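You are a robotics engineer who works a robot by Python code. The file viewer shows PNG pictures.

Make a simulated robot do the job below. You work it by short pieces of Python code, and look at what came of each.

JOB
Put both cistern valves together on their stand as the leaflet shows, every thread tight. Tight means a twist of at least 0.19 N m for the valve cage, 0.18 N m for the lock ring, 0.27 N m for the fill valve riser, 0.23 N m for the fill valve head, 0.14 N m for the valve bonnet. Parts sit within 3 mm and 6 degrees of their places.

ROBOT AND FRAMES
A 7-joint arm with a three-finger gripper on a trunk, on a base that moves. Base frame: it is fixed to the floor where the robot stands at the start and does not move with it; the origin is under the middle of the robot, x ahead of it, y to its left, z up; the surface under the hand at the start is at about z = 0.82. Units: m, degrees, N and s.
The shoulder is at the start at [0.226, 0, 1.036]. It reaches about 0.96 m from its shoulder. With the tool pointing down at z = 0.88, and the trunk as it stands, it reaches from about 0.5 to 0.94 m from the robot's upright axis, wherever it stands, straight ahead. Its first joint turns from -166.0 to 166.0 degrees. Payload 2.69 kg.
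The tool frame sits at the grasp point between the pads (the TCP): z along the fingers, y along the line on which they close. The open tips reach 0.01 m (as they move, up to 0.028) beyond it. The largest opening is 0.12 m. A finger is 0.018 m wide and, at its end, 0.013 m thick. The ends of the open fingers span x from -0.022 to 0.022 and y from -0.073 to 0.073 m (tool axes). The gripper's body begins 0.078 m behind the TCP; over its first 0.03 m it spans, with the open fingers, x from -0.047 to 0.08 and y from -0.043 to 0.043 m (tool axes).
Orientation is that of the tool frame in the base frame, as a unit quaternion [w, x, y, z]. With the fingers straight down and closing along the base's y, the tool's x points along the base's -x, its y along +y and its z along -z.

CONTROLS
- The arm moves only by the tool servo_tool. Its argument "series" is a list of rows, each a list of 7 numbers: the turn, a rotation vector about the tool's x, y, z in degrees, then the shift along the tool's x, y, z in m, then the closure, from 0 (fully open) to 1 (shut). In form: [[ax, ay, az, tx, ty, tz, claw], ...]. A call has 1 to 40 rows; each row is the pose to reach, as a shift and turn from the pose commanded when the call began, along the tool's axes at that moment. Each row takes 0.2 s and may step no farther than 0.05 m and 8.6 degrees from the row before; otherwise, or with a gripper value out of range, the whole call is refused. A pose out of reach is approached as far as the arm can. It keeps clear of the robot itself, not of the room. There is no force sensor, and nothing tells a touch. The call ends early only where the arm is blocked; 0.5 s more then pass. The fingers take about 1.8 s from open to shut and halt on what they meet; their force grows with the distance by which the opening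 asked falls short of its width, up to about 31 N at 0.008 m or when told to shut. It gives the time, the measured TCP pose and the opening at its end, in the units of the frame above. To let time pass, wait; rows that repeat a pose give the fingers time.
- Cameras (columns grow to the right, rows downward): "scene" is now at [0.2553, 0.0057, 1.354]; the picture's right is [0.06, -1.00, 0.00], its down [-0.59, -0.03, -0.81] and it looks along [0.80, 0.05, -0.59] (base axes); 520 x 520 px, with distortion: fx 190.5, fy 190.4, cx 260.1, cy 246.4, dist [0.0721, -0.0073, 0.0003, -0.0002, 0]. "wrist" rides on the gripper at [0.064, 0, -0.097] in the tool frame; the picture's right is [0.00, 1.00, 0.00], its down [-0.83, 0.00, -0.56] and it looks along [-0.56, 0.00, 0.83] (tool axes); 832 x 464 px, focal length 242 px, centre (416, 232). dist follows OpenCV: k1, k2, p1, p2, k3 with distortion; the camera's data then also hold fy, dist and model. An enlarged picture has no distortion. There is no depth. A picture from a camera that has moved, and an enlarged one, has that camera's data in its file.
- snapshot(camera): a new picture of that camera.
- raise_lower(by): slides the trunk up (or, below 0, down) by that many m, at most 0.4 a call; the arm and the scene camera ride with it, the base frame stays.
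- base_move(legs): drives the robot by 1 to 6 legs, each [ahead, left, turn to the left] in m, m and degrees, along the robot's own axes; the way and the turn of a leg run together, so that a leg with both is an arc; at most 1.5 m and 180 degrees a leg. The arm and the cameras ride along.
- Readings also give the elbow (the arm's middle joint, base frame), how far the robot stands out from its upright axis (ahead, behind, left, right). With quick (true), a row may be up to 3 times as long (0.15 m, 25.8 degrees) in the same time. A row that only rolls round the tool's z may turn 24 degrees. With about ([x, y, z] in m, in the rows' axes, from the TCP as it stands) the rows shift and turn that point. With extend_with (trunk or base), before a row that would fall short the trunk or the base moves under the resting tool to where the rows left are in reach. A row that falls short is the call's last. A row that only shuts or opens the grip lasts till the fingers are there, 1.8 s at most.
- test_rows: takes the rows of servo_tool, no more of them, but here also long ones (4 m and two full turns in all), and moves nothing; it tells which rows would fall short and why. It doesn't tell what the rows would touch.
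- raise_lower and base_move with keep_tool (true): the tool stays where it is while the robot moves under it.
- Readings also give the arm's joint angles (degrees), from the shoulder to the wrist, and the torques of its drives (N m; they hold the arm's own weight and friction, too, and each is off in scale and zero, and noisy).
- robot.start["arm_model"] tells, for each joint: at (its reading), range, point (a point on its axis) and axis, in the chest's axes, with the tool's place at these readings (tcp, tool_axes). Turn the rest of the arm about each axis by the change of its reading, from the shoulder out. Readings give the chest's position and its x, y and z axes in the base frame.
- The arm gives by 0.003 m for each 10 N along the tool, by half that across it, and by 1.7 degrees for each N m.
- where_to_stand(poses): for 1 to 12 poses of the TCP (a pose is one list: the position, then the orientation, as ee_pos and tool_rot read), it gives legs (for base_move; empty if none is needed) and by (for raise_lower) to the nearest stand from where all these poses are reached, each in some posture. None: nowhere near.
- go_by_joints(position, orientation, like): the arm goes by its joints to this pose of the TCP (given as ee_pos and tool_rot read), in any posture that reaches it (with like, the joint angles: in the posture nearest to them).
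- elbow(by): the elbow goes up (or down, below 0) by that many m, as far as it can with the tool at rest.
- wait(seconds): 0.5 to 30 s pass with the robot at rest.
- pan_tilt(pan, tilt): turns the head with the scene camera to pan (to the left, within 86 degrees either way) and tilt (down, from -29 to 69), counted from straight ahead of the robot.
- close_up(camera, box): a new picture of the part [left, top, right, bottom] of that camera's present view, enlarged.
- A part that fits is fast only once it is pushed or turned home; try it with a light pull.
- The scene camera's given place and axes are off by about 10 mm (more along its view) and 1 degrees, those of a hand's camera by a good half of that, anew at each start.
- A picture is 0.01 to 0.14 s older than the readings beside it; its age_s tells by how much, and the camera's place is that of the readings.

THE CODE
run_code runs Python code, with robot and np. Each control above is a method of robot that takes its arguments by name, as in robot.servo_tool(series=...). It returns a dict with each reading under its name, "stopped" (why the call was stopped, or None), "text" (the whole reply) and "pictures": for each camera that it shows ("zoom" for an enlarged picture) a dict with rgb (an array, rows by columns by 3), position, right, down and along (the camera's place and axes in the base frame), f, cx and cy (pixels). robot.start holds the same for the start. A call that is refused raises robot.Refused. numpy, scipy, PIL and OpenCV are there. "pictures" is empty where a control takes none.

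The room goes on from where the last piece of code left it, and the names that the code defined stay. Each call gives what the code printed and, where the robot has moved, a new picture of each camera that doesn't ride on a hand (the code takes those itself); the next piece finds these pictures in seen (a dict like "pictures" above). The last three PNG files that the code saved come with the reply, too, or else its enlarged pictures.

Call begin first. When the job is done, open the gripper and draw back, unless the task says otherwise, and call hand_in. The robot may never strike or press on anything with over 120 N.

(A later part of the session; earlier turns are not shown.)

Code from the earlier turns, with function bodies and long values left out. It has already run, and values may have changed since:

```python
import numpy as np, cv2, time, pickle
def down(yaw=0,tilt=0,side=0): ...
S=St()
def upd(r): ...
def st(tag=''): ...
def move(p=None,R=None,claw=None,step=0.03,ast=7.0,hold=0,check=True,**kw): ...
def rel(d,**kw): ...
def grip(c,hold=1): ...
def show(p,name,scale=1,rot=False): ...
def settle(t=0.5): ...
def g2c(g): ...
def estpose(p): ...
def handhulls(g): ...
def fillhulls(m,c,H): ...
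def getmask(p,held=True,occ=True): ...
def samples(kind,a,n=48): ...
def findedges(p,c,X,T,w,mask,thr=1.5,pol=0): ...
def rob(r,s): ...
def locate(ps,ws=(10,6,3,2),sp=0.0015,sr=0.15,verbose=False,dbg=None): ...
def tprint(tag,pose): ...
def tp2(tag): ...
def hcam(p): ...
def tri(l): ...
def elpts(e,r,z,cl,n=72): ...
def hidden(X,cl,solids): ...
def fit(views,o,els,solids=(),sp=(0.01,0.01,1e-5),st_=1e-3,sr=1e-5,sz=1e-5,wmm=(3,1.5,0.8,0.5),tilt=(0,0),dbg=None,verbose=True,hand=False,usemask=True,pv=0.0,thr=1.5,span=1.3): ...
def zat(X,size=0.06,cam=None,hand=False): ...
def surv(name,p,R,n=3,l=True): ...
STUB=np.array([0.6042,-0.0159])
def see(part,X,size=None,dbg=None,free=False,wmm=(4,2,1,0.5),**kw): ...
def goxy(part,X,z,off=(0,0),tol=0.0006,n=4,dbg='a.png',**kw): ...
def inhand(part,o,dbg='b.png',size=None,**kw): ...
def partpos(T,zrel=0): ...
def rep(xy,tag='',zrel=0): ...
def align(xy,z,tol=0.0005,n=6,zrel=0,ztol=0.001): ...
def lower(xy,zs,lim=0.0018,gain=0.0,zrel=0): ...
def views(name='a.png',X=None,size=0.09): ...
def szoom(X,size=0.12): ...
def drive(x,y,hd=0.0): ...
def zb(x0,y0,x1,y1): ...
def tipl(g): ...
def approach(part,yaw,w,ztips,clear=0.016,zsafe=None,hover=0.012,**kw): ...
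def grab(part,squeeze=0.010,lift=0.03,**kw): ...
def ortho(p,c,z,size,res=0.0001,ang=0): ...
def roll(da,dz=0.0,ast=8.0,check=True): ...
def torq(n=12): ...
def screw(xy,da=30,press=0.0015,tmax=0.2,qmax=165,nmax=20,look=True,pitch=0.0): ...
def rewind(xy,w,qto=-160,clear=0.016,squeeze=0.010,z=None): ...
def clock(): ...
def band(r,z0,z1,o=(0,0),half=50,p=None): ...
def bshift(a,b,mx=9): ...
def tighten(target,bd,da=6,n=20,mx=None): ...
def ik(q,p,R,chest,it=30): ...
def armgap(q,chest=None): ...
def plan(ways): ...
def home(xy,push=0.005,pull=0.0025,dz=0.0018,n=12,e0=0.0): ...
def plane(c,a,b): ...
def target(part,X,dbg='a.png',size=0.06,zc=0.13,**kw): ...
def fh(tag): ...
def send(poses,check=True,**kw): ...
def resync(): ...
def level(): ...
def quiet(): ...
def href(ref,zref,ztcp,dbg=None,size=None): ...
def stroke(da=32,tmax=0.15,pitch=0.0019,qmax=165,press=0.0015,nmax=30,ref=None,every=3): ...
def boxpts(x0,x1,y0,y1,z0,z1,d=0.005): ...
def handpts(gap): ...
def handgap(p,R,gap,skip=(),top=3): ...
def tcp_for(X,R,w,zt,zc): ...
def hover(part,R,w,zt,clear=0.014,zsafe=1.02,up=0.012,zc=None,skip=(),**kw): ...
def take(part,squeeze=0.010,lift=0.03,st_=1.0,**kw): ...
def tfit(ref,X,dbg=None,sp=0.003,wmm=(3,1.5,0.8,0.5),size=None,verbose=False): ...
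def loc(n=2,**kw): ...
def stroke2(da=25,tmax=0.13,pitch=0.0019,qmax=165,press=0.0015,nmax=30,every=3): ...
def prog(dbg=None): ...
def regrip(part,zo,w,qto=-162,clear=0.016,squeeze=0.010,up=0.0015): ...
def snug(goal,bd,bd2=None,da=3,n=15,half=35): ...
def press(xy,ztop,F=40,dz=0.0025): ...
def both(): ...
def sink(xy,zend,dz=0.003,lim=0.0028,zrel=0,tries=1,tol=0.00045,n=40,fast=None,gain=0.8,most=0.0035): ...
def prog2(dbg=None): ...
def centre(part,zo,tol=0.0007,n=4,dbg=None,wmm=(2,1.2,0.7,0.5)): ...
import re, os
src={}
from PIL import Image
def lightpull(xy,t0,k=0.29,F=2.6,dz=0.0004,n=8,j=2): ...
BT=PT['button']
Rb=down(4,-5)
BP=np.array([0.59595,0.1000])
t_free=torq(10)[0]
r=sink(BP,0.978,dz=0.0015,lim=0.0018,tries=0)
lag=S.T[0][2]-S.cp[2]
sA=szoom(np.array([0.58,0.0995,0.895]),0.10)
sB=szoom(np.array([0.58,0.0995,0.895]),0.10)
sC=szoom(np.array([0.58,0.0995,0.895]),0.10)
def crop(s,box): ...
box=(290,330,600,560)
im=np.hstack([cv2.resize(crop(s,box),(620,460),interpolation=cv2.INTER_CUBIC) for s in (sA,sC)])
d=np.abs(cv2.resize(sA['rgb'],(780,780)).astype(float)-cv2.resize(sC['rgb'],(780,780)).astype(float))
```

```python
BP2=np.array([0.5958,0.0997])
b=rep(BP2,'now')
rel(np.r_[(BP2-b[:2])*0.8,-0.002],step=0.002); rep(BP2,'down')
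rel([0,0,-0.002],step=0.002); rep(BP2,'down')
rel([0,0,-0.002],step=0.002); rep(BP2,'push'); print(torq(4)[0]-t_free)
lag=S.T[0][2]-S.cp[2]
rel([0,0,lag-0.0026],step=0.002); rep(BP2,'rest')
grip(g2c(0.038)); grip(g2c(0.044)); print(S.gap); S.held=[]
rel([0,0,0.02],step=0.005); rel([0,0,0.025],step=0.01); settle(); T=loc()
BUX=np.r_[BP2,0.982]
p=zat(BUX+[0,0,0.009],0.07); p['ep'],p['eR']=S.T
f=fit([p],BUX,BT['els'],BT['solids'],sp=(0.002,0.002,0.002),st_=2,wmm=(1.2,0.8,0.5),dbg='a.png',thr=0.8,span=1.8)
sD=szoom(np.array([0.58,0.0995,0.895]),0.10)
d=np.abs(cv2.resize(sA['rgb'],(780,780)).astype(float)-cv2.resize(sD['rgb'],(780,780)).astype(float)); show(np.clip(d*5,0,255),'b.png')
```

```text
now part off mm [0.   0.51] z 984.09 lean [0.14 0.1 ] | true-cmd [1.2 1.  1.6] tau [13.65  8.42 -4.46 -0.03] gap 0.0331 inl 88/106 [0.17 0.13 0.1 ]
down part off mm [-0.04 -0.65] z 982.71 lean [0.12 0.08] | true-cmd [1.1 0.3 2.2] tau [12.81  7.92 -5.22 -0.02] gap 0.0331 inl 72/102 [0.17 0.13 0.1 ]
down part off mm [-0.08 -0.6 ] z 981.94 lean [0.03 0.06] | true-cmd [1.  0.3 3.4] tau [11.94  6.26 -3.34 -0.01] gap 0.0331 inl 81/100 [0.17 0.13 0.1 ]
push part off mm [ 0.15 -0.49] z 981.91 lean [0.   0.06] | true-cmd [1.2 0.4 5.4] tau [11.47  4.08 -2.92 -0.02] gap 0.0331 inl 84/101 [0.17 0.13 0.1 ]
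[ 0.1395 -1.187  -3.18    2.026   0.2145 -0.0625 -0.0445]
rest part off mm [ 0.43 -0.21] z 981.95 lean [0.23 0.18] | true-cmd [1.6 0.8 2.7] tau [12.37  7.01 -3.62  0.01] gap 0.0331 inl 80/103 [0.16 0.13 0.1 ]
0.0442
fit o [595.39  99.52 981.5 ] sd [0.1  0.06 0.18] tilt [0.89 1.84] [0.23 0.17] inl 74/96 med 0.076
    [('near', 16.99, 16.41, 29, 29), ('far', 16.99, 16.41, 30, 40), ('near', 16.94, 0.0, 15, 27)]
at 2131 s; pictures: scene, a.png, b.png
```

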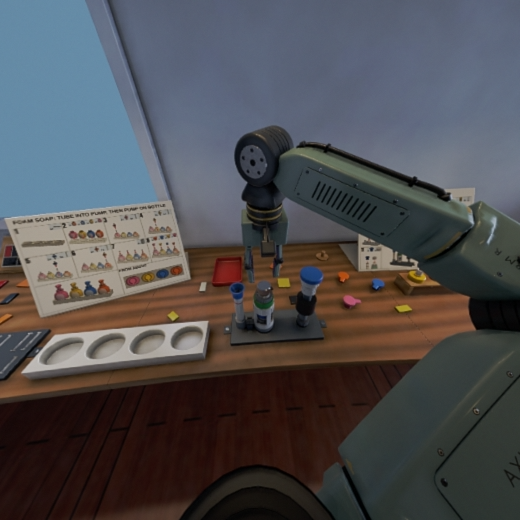

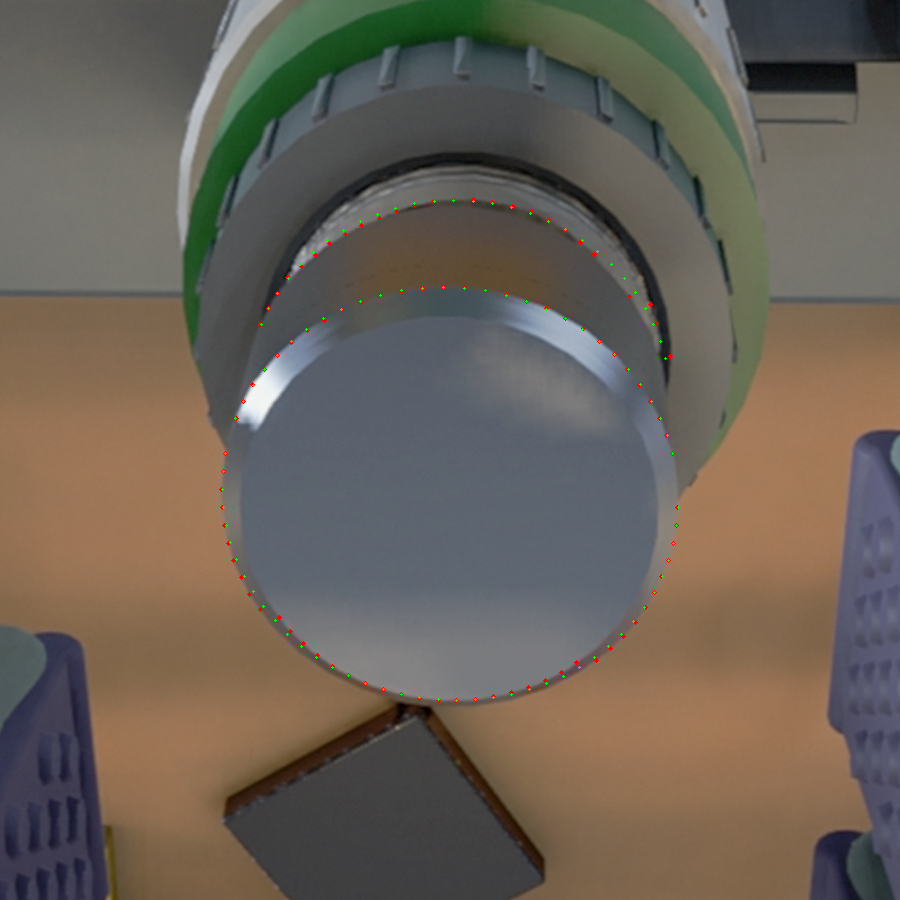

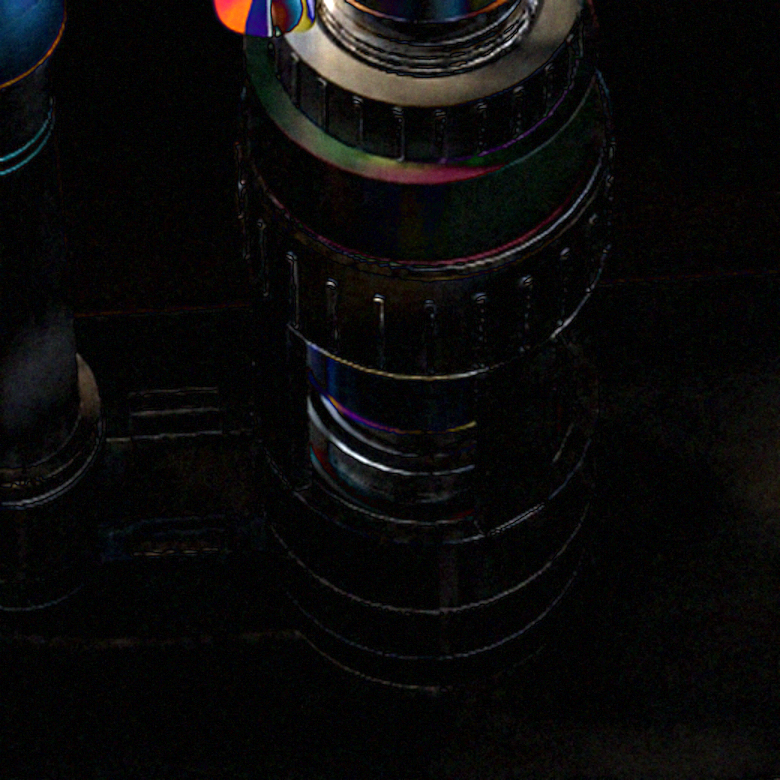

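```python
move([S.cp[0],S.cp[1],1.095],Rb,step=0.015)
R=down(4,0)
w=plan([(np.array([0.60,0.30,1.095]),R)])
move([0.60,0.30,1.095],R,claw=0.0); settle(); st()
s=szoom(np.array([0.598,0.075,0.92]),0.30); show(255*(cv2.resize(s['rgb'],(1000,1000),interpolation=cv2.INTER_CUBIC)/255.)**0.8,'a.png')
z=robot.close_up(camera='scene',box=[355,180,485,285])
Image.fromarray(z['pictures']['zoom']['rgb']).resize((1040,1040),Image.BICUBIC).save('b.png')
```

```text
at [0.6   0.3   1.095] q [  35.  124.  -70.  101.  128. -100.   72.] err 0.000 gap (0.157, 'upper', 'fill')
  worst (0.157, 'upper', 'fill')
 t=2134 p [0.5987 0.3005 1.0966] yaw 3.8 err mm [-1.3  0.5  1.6] deg [ 0.12 -0.23 -0.22] gap 0.1197 q [  31.7  118.   -65.8  100.8  123.2 -105.5   75.6] stop None
at 2134 s; pictures: scene, a.png, b.png
```

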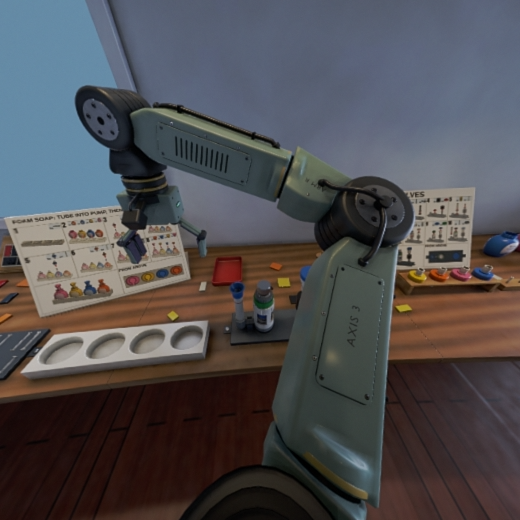

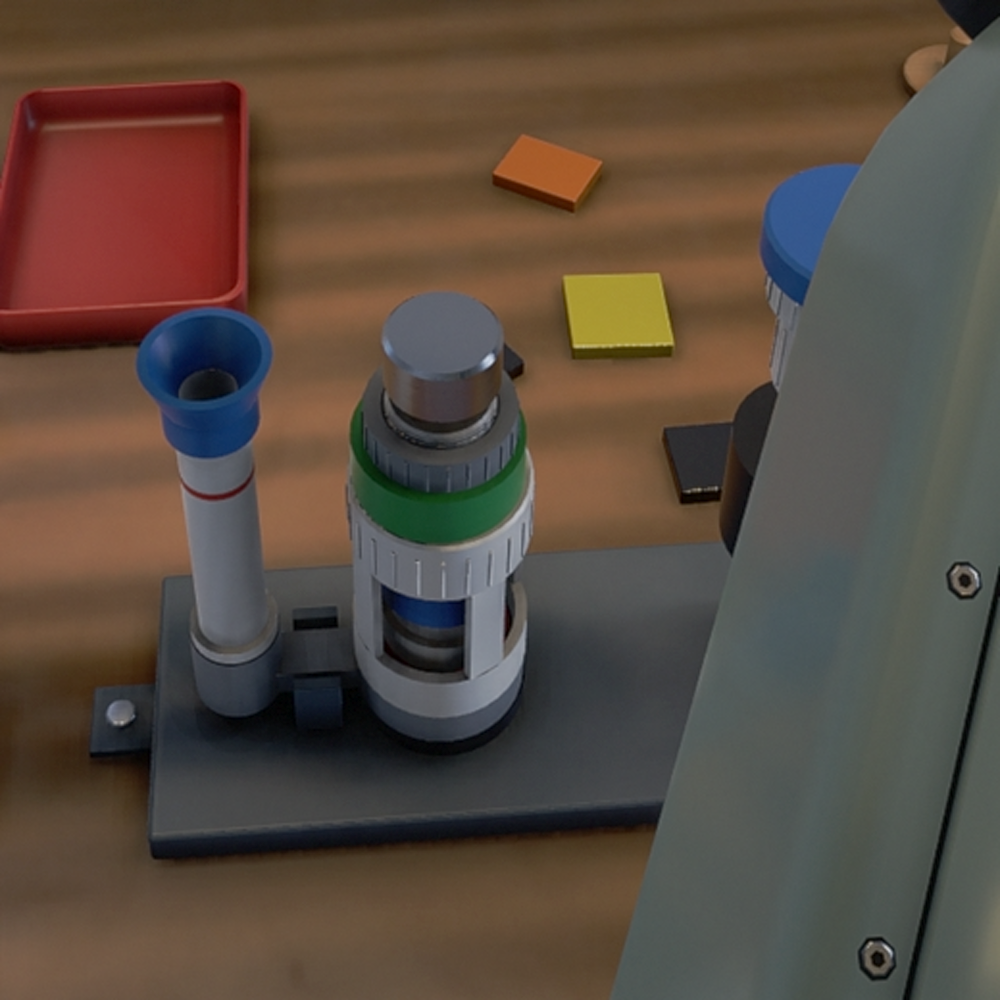

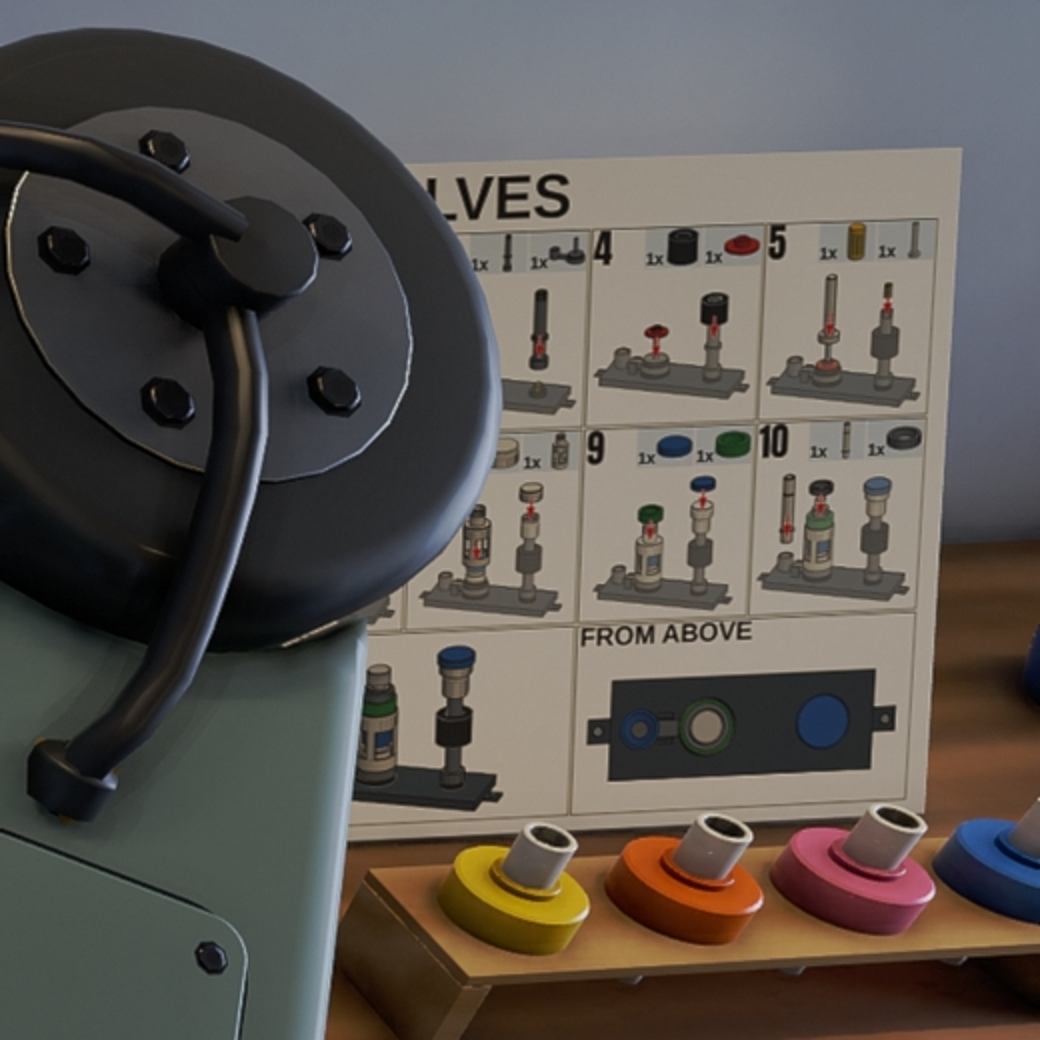

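```python
w=plan([(np.array([0.61,-0.03,1.095]),R)])
move([0.61,-0.03,1.095],R); st()
z=robot.close_up(camera='scene',box=[355,180,485,285])
Image.fromarray(z['pictures']['zoom']['rgb']).resize((1200,1200),Image.BICUBIC).save('b.png')
drive(0.0,-0.06,0); st()
s=szoom(np.array([0.598,0.075,0.92]),0.30); show(255*(cv2.resize(s['rgb'],(1100,1100),interpolation=cv2.INTER_CUBIC)/255.)**0.8,'a.png')
```

```text
at [ 0.61  -0.03   1.095] q [  75.  108.  -58.  103.  117. -115.   36.] err 0.000 gap (0.18, 'wrist', 'fill')
  worst (0.125, 'upper', 'fill')
 t=2137 p [ 0.609  -0.0287  1.0933] yaw 3.9 err mm [-1.   1.3 -1.7] deg [ 0.34  0.01 -0.1 ] gap 0.1197 q [  77.   111.1  -60.4  103.9  119.8 -111.    34. ] stop None
base [-0.0021, -0.0589, -0.4] stop None tcp [ 0.6101 -0.1924  1.0919] yaw 3.9 [0.659, 0.306, 0.306, 0.387]
 t=2140 p [ 0.6101 -0.1924  1.0919] yaw 3.9 err mm [-0.   0.6 -0.1] deg [0. 0. 0.] gap 0.1197 q [  77.   111.2  -60.4  103.9  119.7 -111.    34.1] stop None
at 2139 s; pictures: scene, b.png, a.png
```

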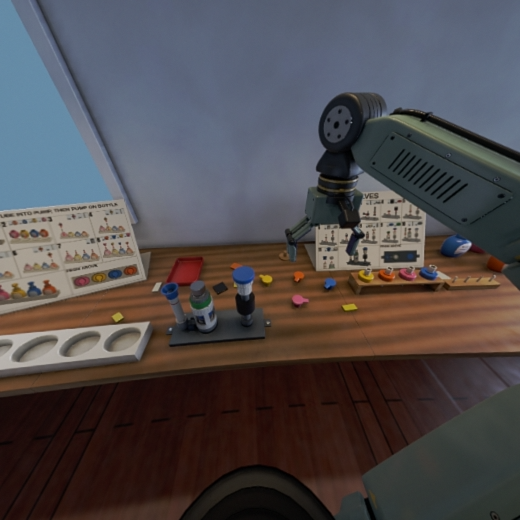

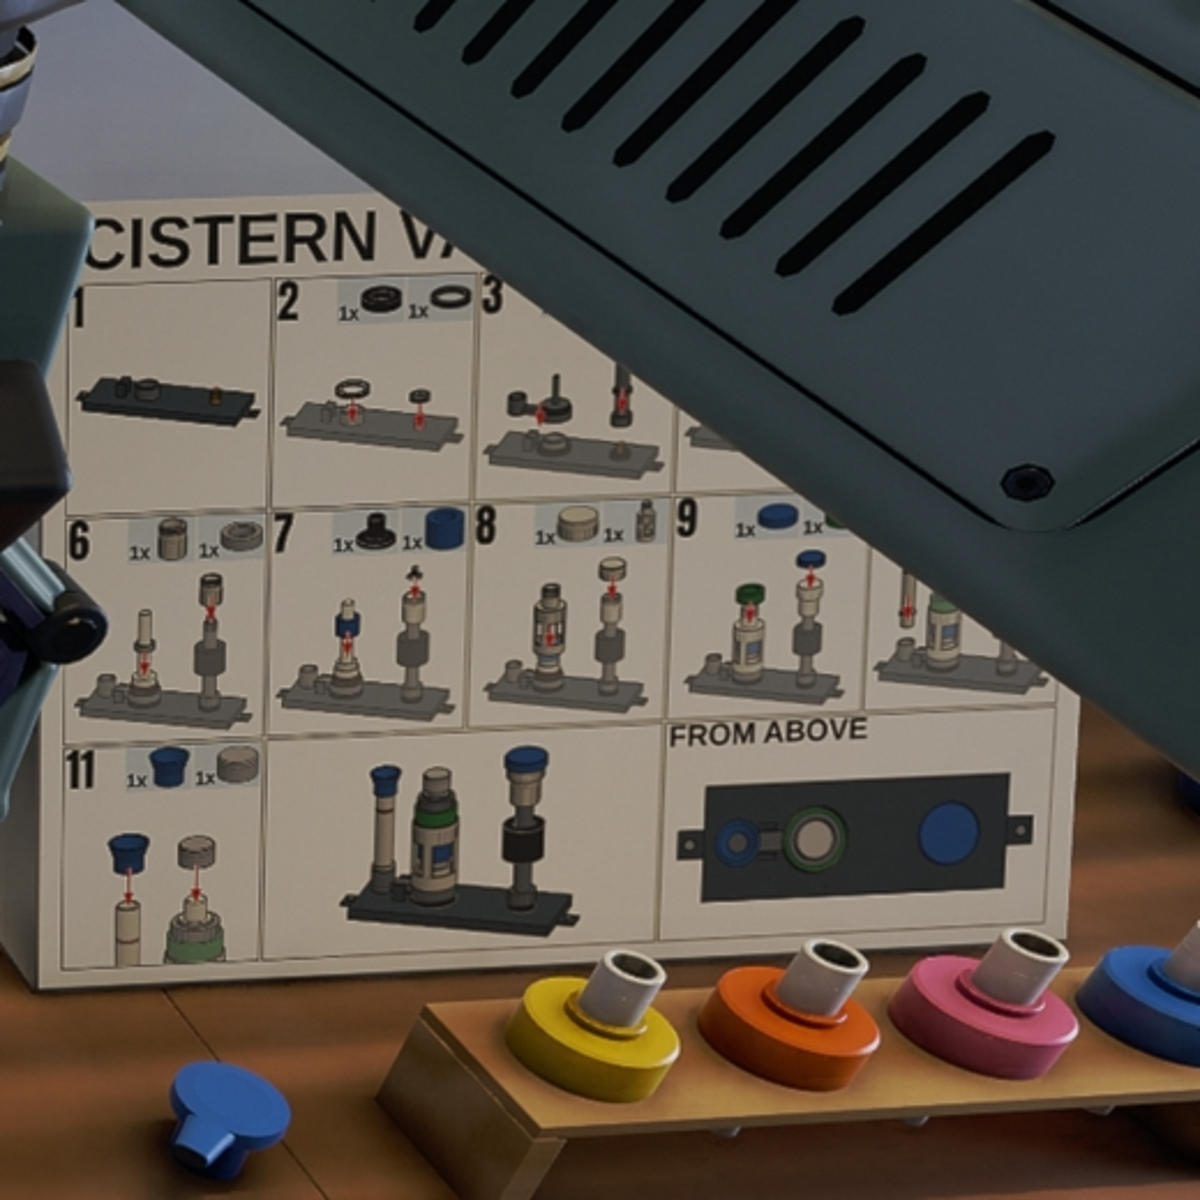

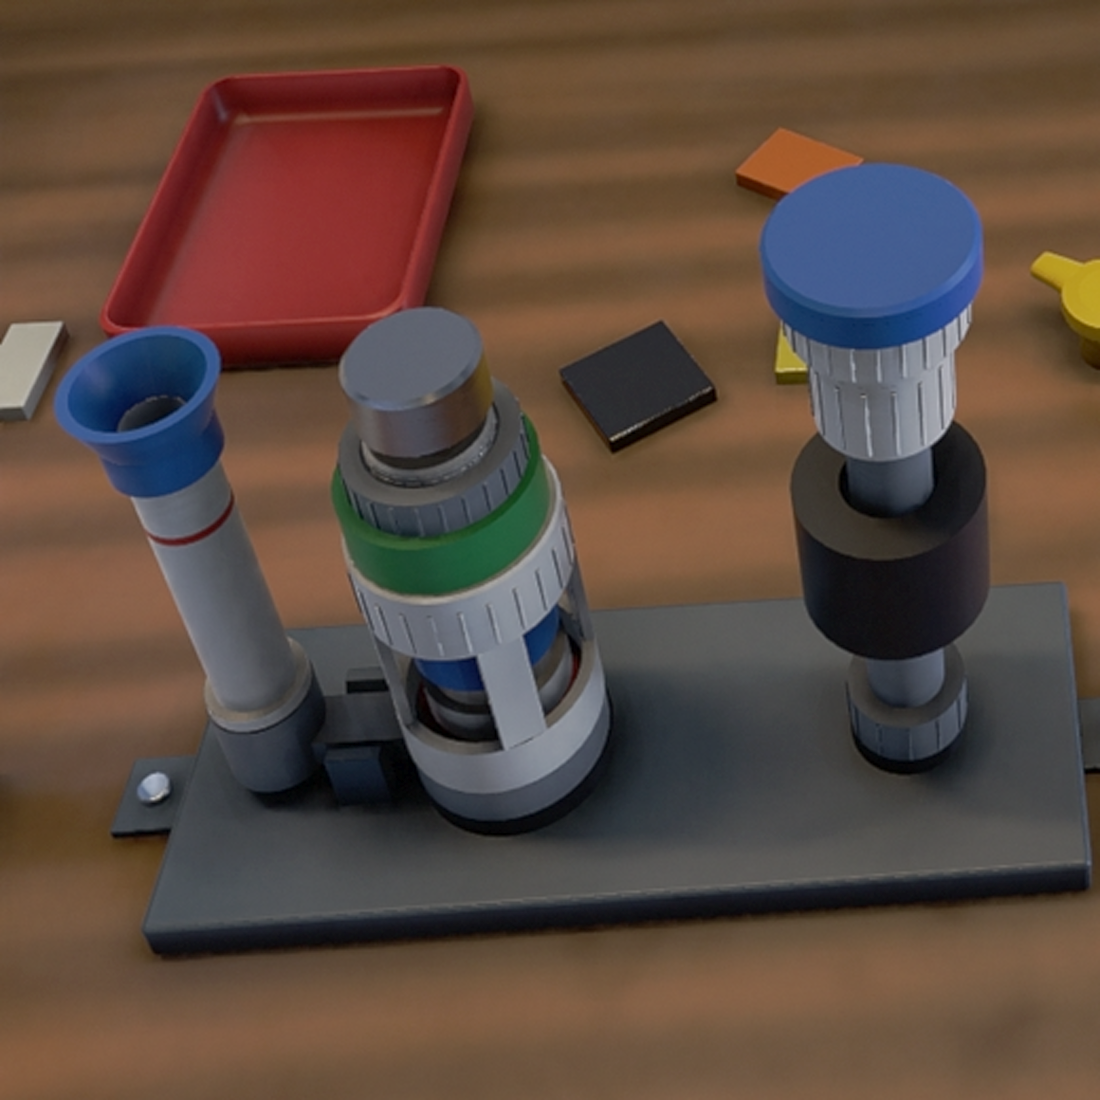

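```python
pf=sorted(os.listdir('pics')); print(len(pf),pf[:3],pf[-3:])
im=Image.open('pics/'+pf[-1]); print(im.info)
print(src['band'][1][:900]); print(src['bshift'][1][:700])
Image.fromarray(robot.start['pictures']['scene']['rgb']).resize((1040,1040),Image.BICUBIC).save('a.png')
Image.fromarray(robot.snapshot(camera='scene')['pictures']['scene']['rgb']).resize((1040,1040),Image.BICUBIC).save('b.png')
```

```text
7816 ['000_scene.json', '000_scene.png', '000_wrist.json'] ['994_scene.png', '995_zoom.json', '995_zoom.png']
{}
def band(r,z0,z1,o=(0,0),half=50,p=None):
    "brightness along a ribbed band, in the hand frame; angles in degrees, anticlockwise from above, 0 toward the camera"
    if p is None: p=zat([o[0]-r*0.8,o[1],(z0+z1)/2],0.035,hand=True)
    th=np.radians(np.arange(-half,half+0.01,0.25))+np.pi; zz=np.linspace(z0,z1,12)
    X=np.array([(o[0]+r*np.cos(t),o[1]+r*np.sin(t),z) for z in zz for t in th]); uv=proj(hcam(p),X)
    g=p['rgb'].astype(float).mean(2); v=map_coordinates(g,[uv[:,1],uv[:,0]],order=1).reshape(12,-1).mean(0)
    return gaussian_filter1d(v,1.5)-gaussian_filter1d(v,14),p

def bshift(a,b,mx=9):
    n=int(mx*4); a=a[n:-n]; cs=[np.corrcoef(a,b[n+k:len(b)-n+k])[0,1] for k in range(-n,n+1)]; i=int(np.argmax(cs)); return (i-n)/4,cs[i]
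at 2139 s; pictures: a.png, b.png
```

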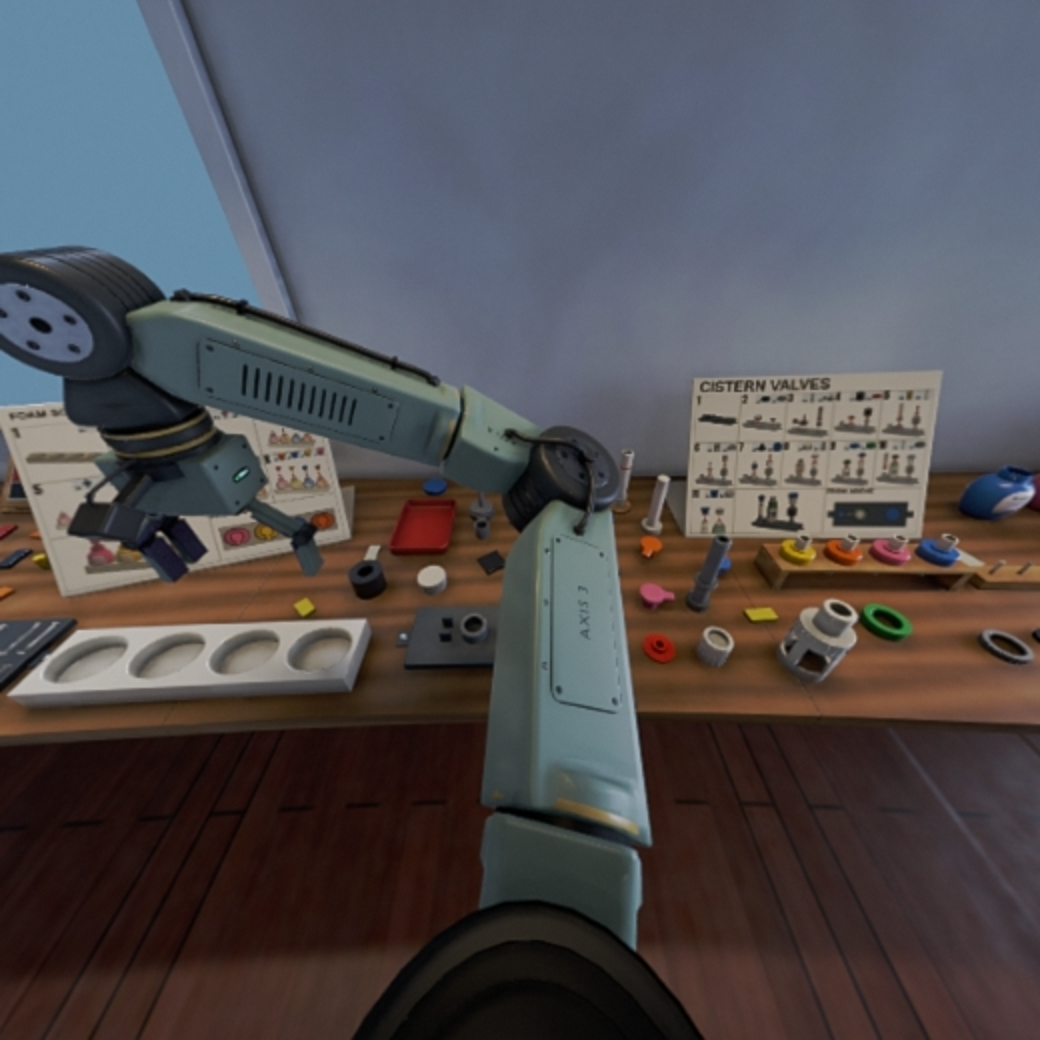

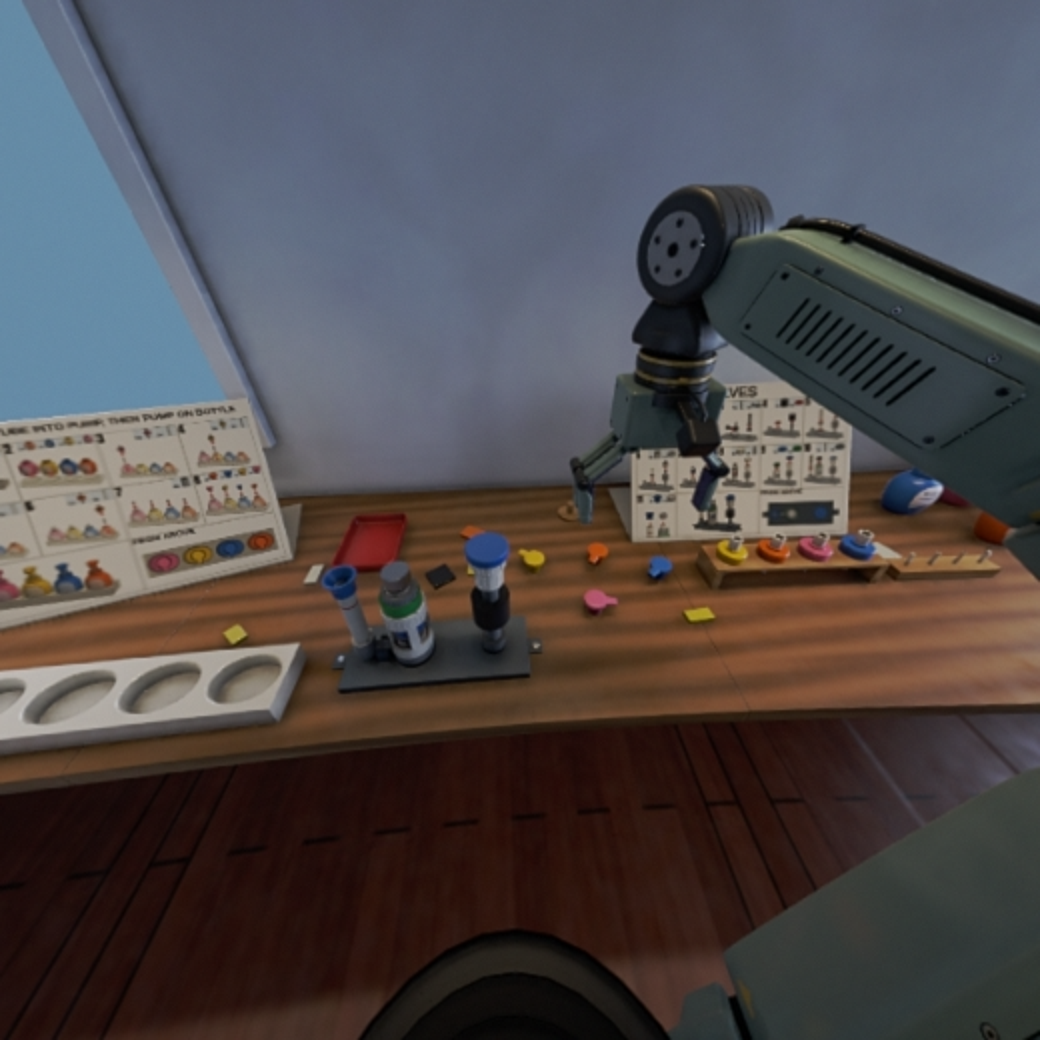

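```python
import json
M=[]
for f_ in pf:
    if f_.endswith('.json') and ('zoom' in f_ or 'wrist' in f_):
        j=json.load(open('pics/'+f_)); M.append((int(f_.split('_')[0]),f_[:-5],j))
M.sort(key=lambda m:m[0]); print(M[-1])
C_=[]
for i,n,j in M:
    if 'position' not in j: continue
    p_=np.array(j['position']); d=p_[:2]-STUB
    if np.hypot(*d)<0.10 and 1.11<p_[2]<1.25: C_.append((i,n,j))
print(len(C_))
# group into runs
runs=[]
for c in C_:
    if runs and c[0]-runs[-1][-1][0]<40: runs[-1].append(c)
    else: runs.append([c])
for r in runs: print(r[0][0],r[-1][0],len(r),np.round(r[0][2]['position'],3),np.round(r[-1][2]['position'],3))
```

```text
(7012, '7012_zoom', {'position': [0.2582, -0.058, 1.3559], 'right': [-0.0031, -1.0, 0.0], 'down': [-0.5727, 0.0018, -0.8197], 'along': [0.8197, -0.0025, -0.5727], 'f': 915.1, 'cx': 492.5, 'cy': -16.8, 'age_s': 0.024})
700
20 45 18 [0.556 0.049 1.163] [0.554 0.047 1.117]
1817 1854 29 [ 0.539 -0.025  1.153] [ 0.539 -0.022  1.115]
2004 2151 118 [ 0.541 -0.022  1.157] [ 0.539 -0.023  1.115]
2453 2820 170 [ 0.54  -0.018  1.16 ] [0.663 0.008 1.111]
3020 3021 2 [ 0.542 -0.02   1.169] [ 0.542 -0.02   1.169]
3524 3616 52 [ 0.544 -0.021  1.186] [ 0.539 -0.021  1.162]
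4193 4522 69 [ 0.541 -0.062  1.18 ] [ 0.541 -0.02   1.192]
4585 4905 86 [ 0.565 -0.022  1.184] [ 0.54  -0.023  1.19 ]
4946 4946 1 [ 0.55  -0.022  1.192] [ 0.55  -0.022  1.192]
5083 5083 1 [ 0.547 -0.033  1.194] [ 0.547 -0.033  1.194]
6034 6369 154 [ 0.537 -0.019  1.182] [ 0.539 -0.022  1.186]
at 2139 s; pictures: none, as the robot has not moved
```

```python
from scipy.ndimage import map_coordinates
def unwrap(n,j,c=(0.6050,-0.0157),half=40):
    im=np.array(Image.open('pics/'+n+'.png').convert('RGB')).astype(float)
    cam={k:np.array(j[k]) for k in('position','right','down','along')}
    th=np.radians(np.linspace(-half,half,400))+np.pi+np.radians(4)
    rows=[(0.0227,z) for z in np.linspace(1.013,1.003,50)]+[(0.0178,z) for z in np.linspace(0.992,0.971,60)]
    X=np.array([(c[0]+r*np.cos(t),c[1]+r*np.sin(t),z) for r,z in rows for t in th]); d=X-cam['position']
    u=j['cx']+j['f']*(d@cam['right'])/(d@cam['along']); v=j['cy']+j['f']*(d@cam['down'])/(d@cam['along'])
    ok=((u>0)&(u<im.shape[1])&(v>0)&(v<im.shape[0])).mean()
    return np.dstack([map_coordinates(im[...,k],[v,u],order=1).reshape(len(rows),-1) for k in range(3)]),ok
sel=[]
for r in runs[6:]:
    g=[]
    for i,n,j in r:
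        if j['f']>600 and abs(j['position'][1]+0.02)<0.008 and j['position'][0]<0.57:
            U,ok=unwrap(n,j)
            if ok>0.8: g.append((i,U,j))
    print([ (x[0]) for x in g]); sel.append(g)
pick=sel[0][-5:]+sel[1][:4]+sel[1][-3:]+sel[-1][:2]+sel[-1][-1:]
T_=[]
for i,U,j in pick:
    U=np.ascontiguousarray((255*(U/255)**0.7).astype(np.uint8)); cv2.putText(U,str(i),(2,14),0,0.5,(255,0,0),1); T_.append(U)
while len(T_)%2: T_.append(T_[0]*0)
h=len(T_)//2; show(cv2.resize(np.hstack([np.vstack(T_[:h]),np.vstack(T_[h:])]),None,fx=1.5,fy=1.5),'a.png')
```

```text
[4275, 4522]
[4590, 4591, 4594, 4596, 4597, 4599, 4601, 4603, 4605, 4607, 4609, 4611, 4613, 4615, 4617, 4619, 4621, 4623, 4624, 4629, 4631, 4633, 4635, 4637, 4639, 4640, 4643, 4649, 4655, 4658, 4664, 4670, 4676, 4682, 4688, 4694, 4699, 4700, 4709, 4711, 4723, 4724, 4738, 4746, 4754, 4762, 4765, 4767, 4769, 4772, 4774, 4787, 4792, 4797, 4802, 4807, 4812, 4817, 4819, 4822, 4825, 4827, 4838, 4840, 4841, 4855, 4863, 4866, 4904, 4905]
[]
[]
[6038, 6041, 6042, 6063, 6076, 6369]
at 2139 s; pictures: a.png
```

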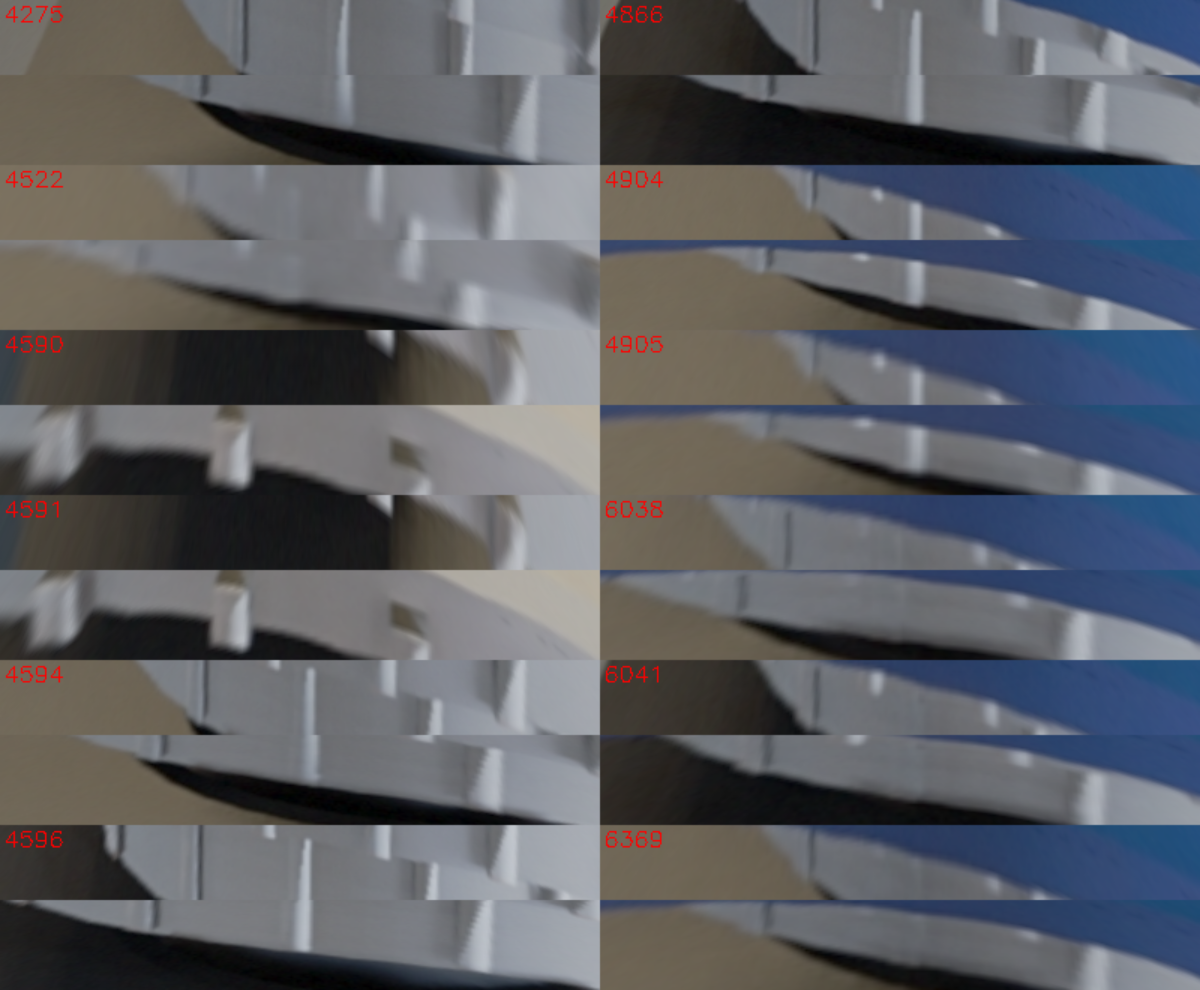

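```python
drive(0.0,-0.16,0); upd(robot.wait(seconds=3)); st()
s=szoom(np.array([0.598,0.075,0.92]),0.30); show(255*(cv2.resize(s['rgb'],(1000,1000),interpolation=cv2.INTER_CUBIC)/255.)**0.8,'a.png')
```

```text
base [0.0081, -0.1624, 0.1] stop None tcp [ 0.6129 -0.2914  1.0928] yaw 4.5 [0.659, 0.306, 0.306, 0.387]
 t=2145 p [ 0.6129 -0.2914  1.0928] yaw 4.5 err mm [ 0.1 -0.2  0.8] deg [0. 0. 0.] gap 0.1197 q [  77.   111.2  -60.4  103.9  119.7 -111.    34.1] stop None
at 2145 s; pictures: scene, a.png
```

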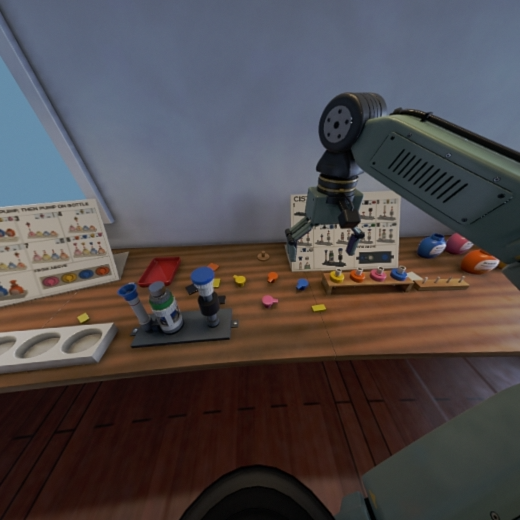

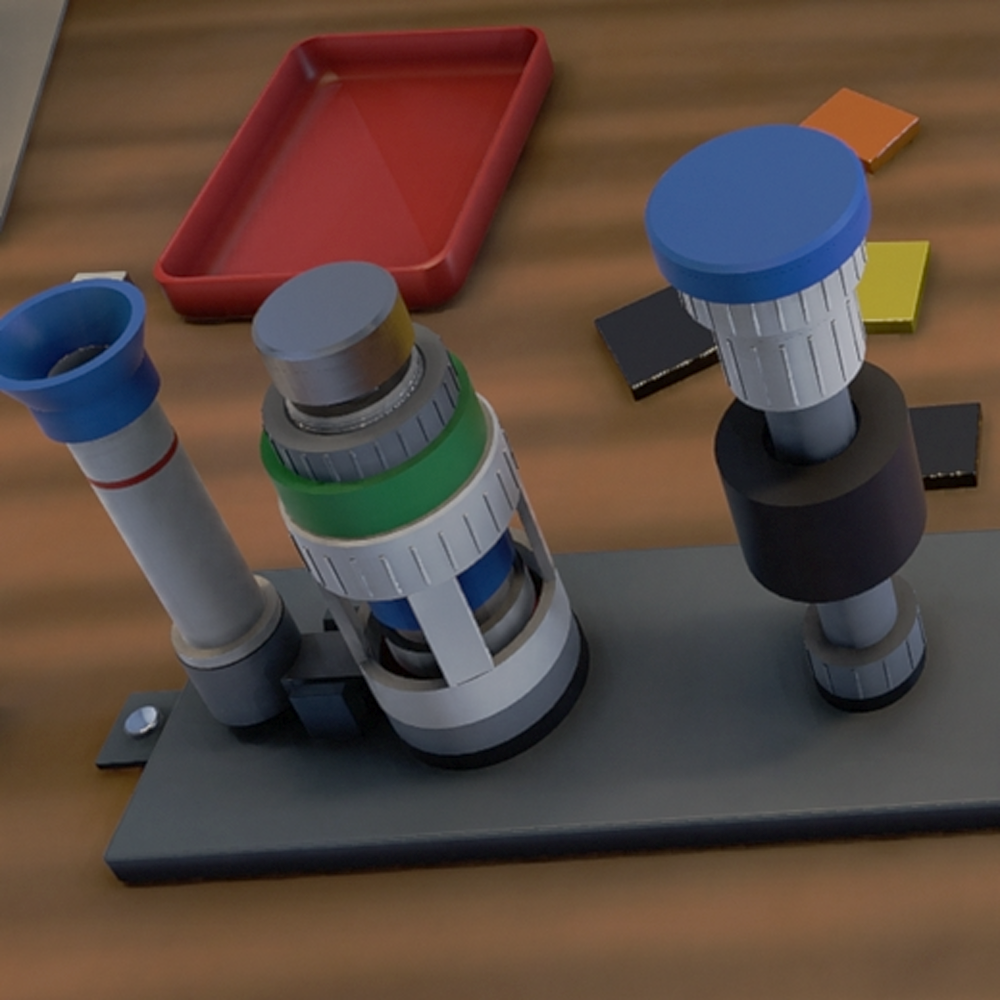

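Request:
hand_in()

```text
Handed in.
```

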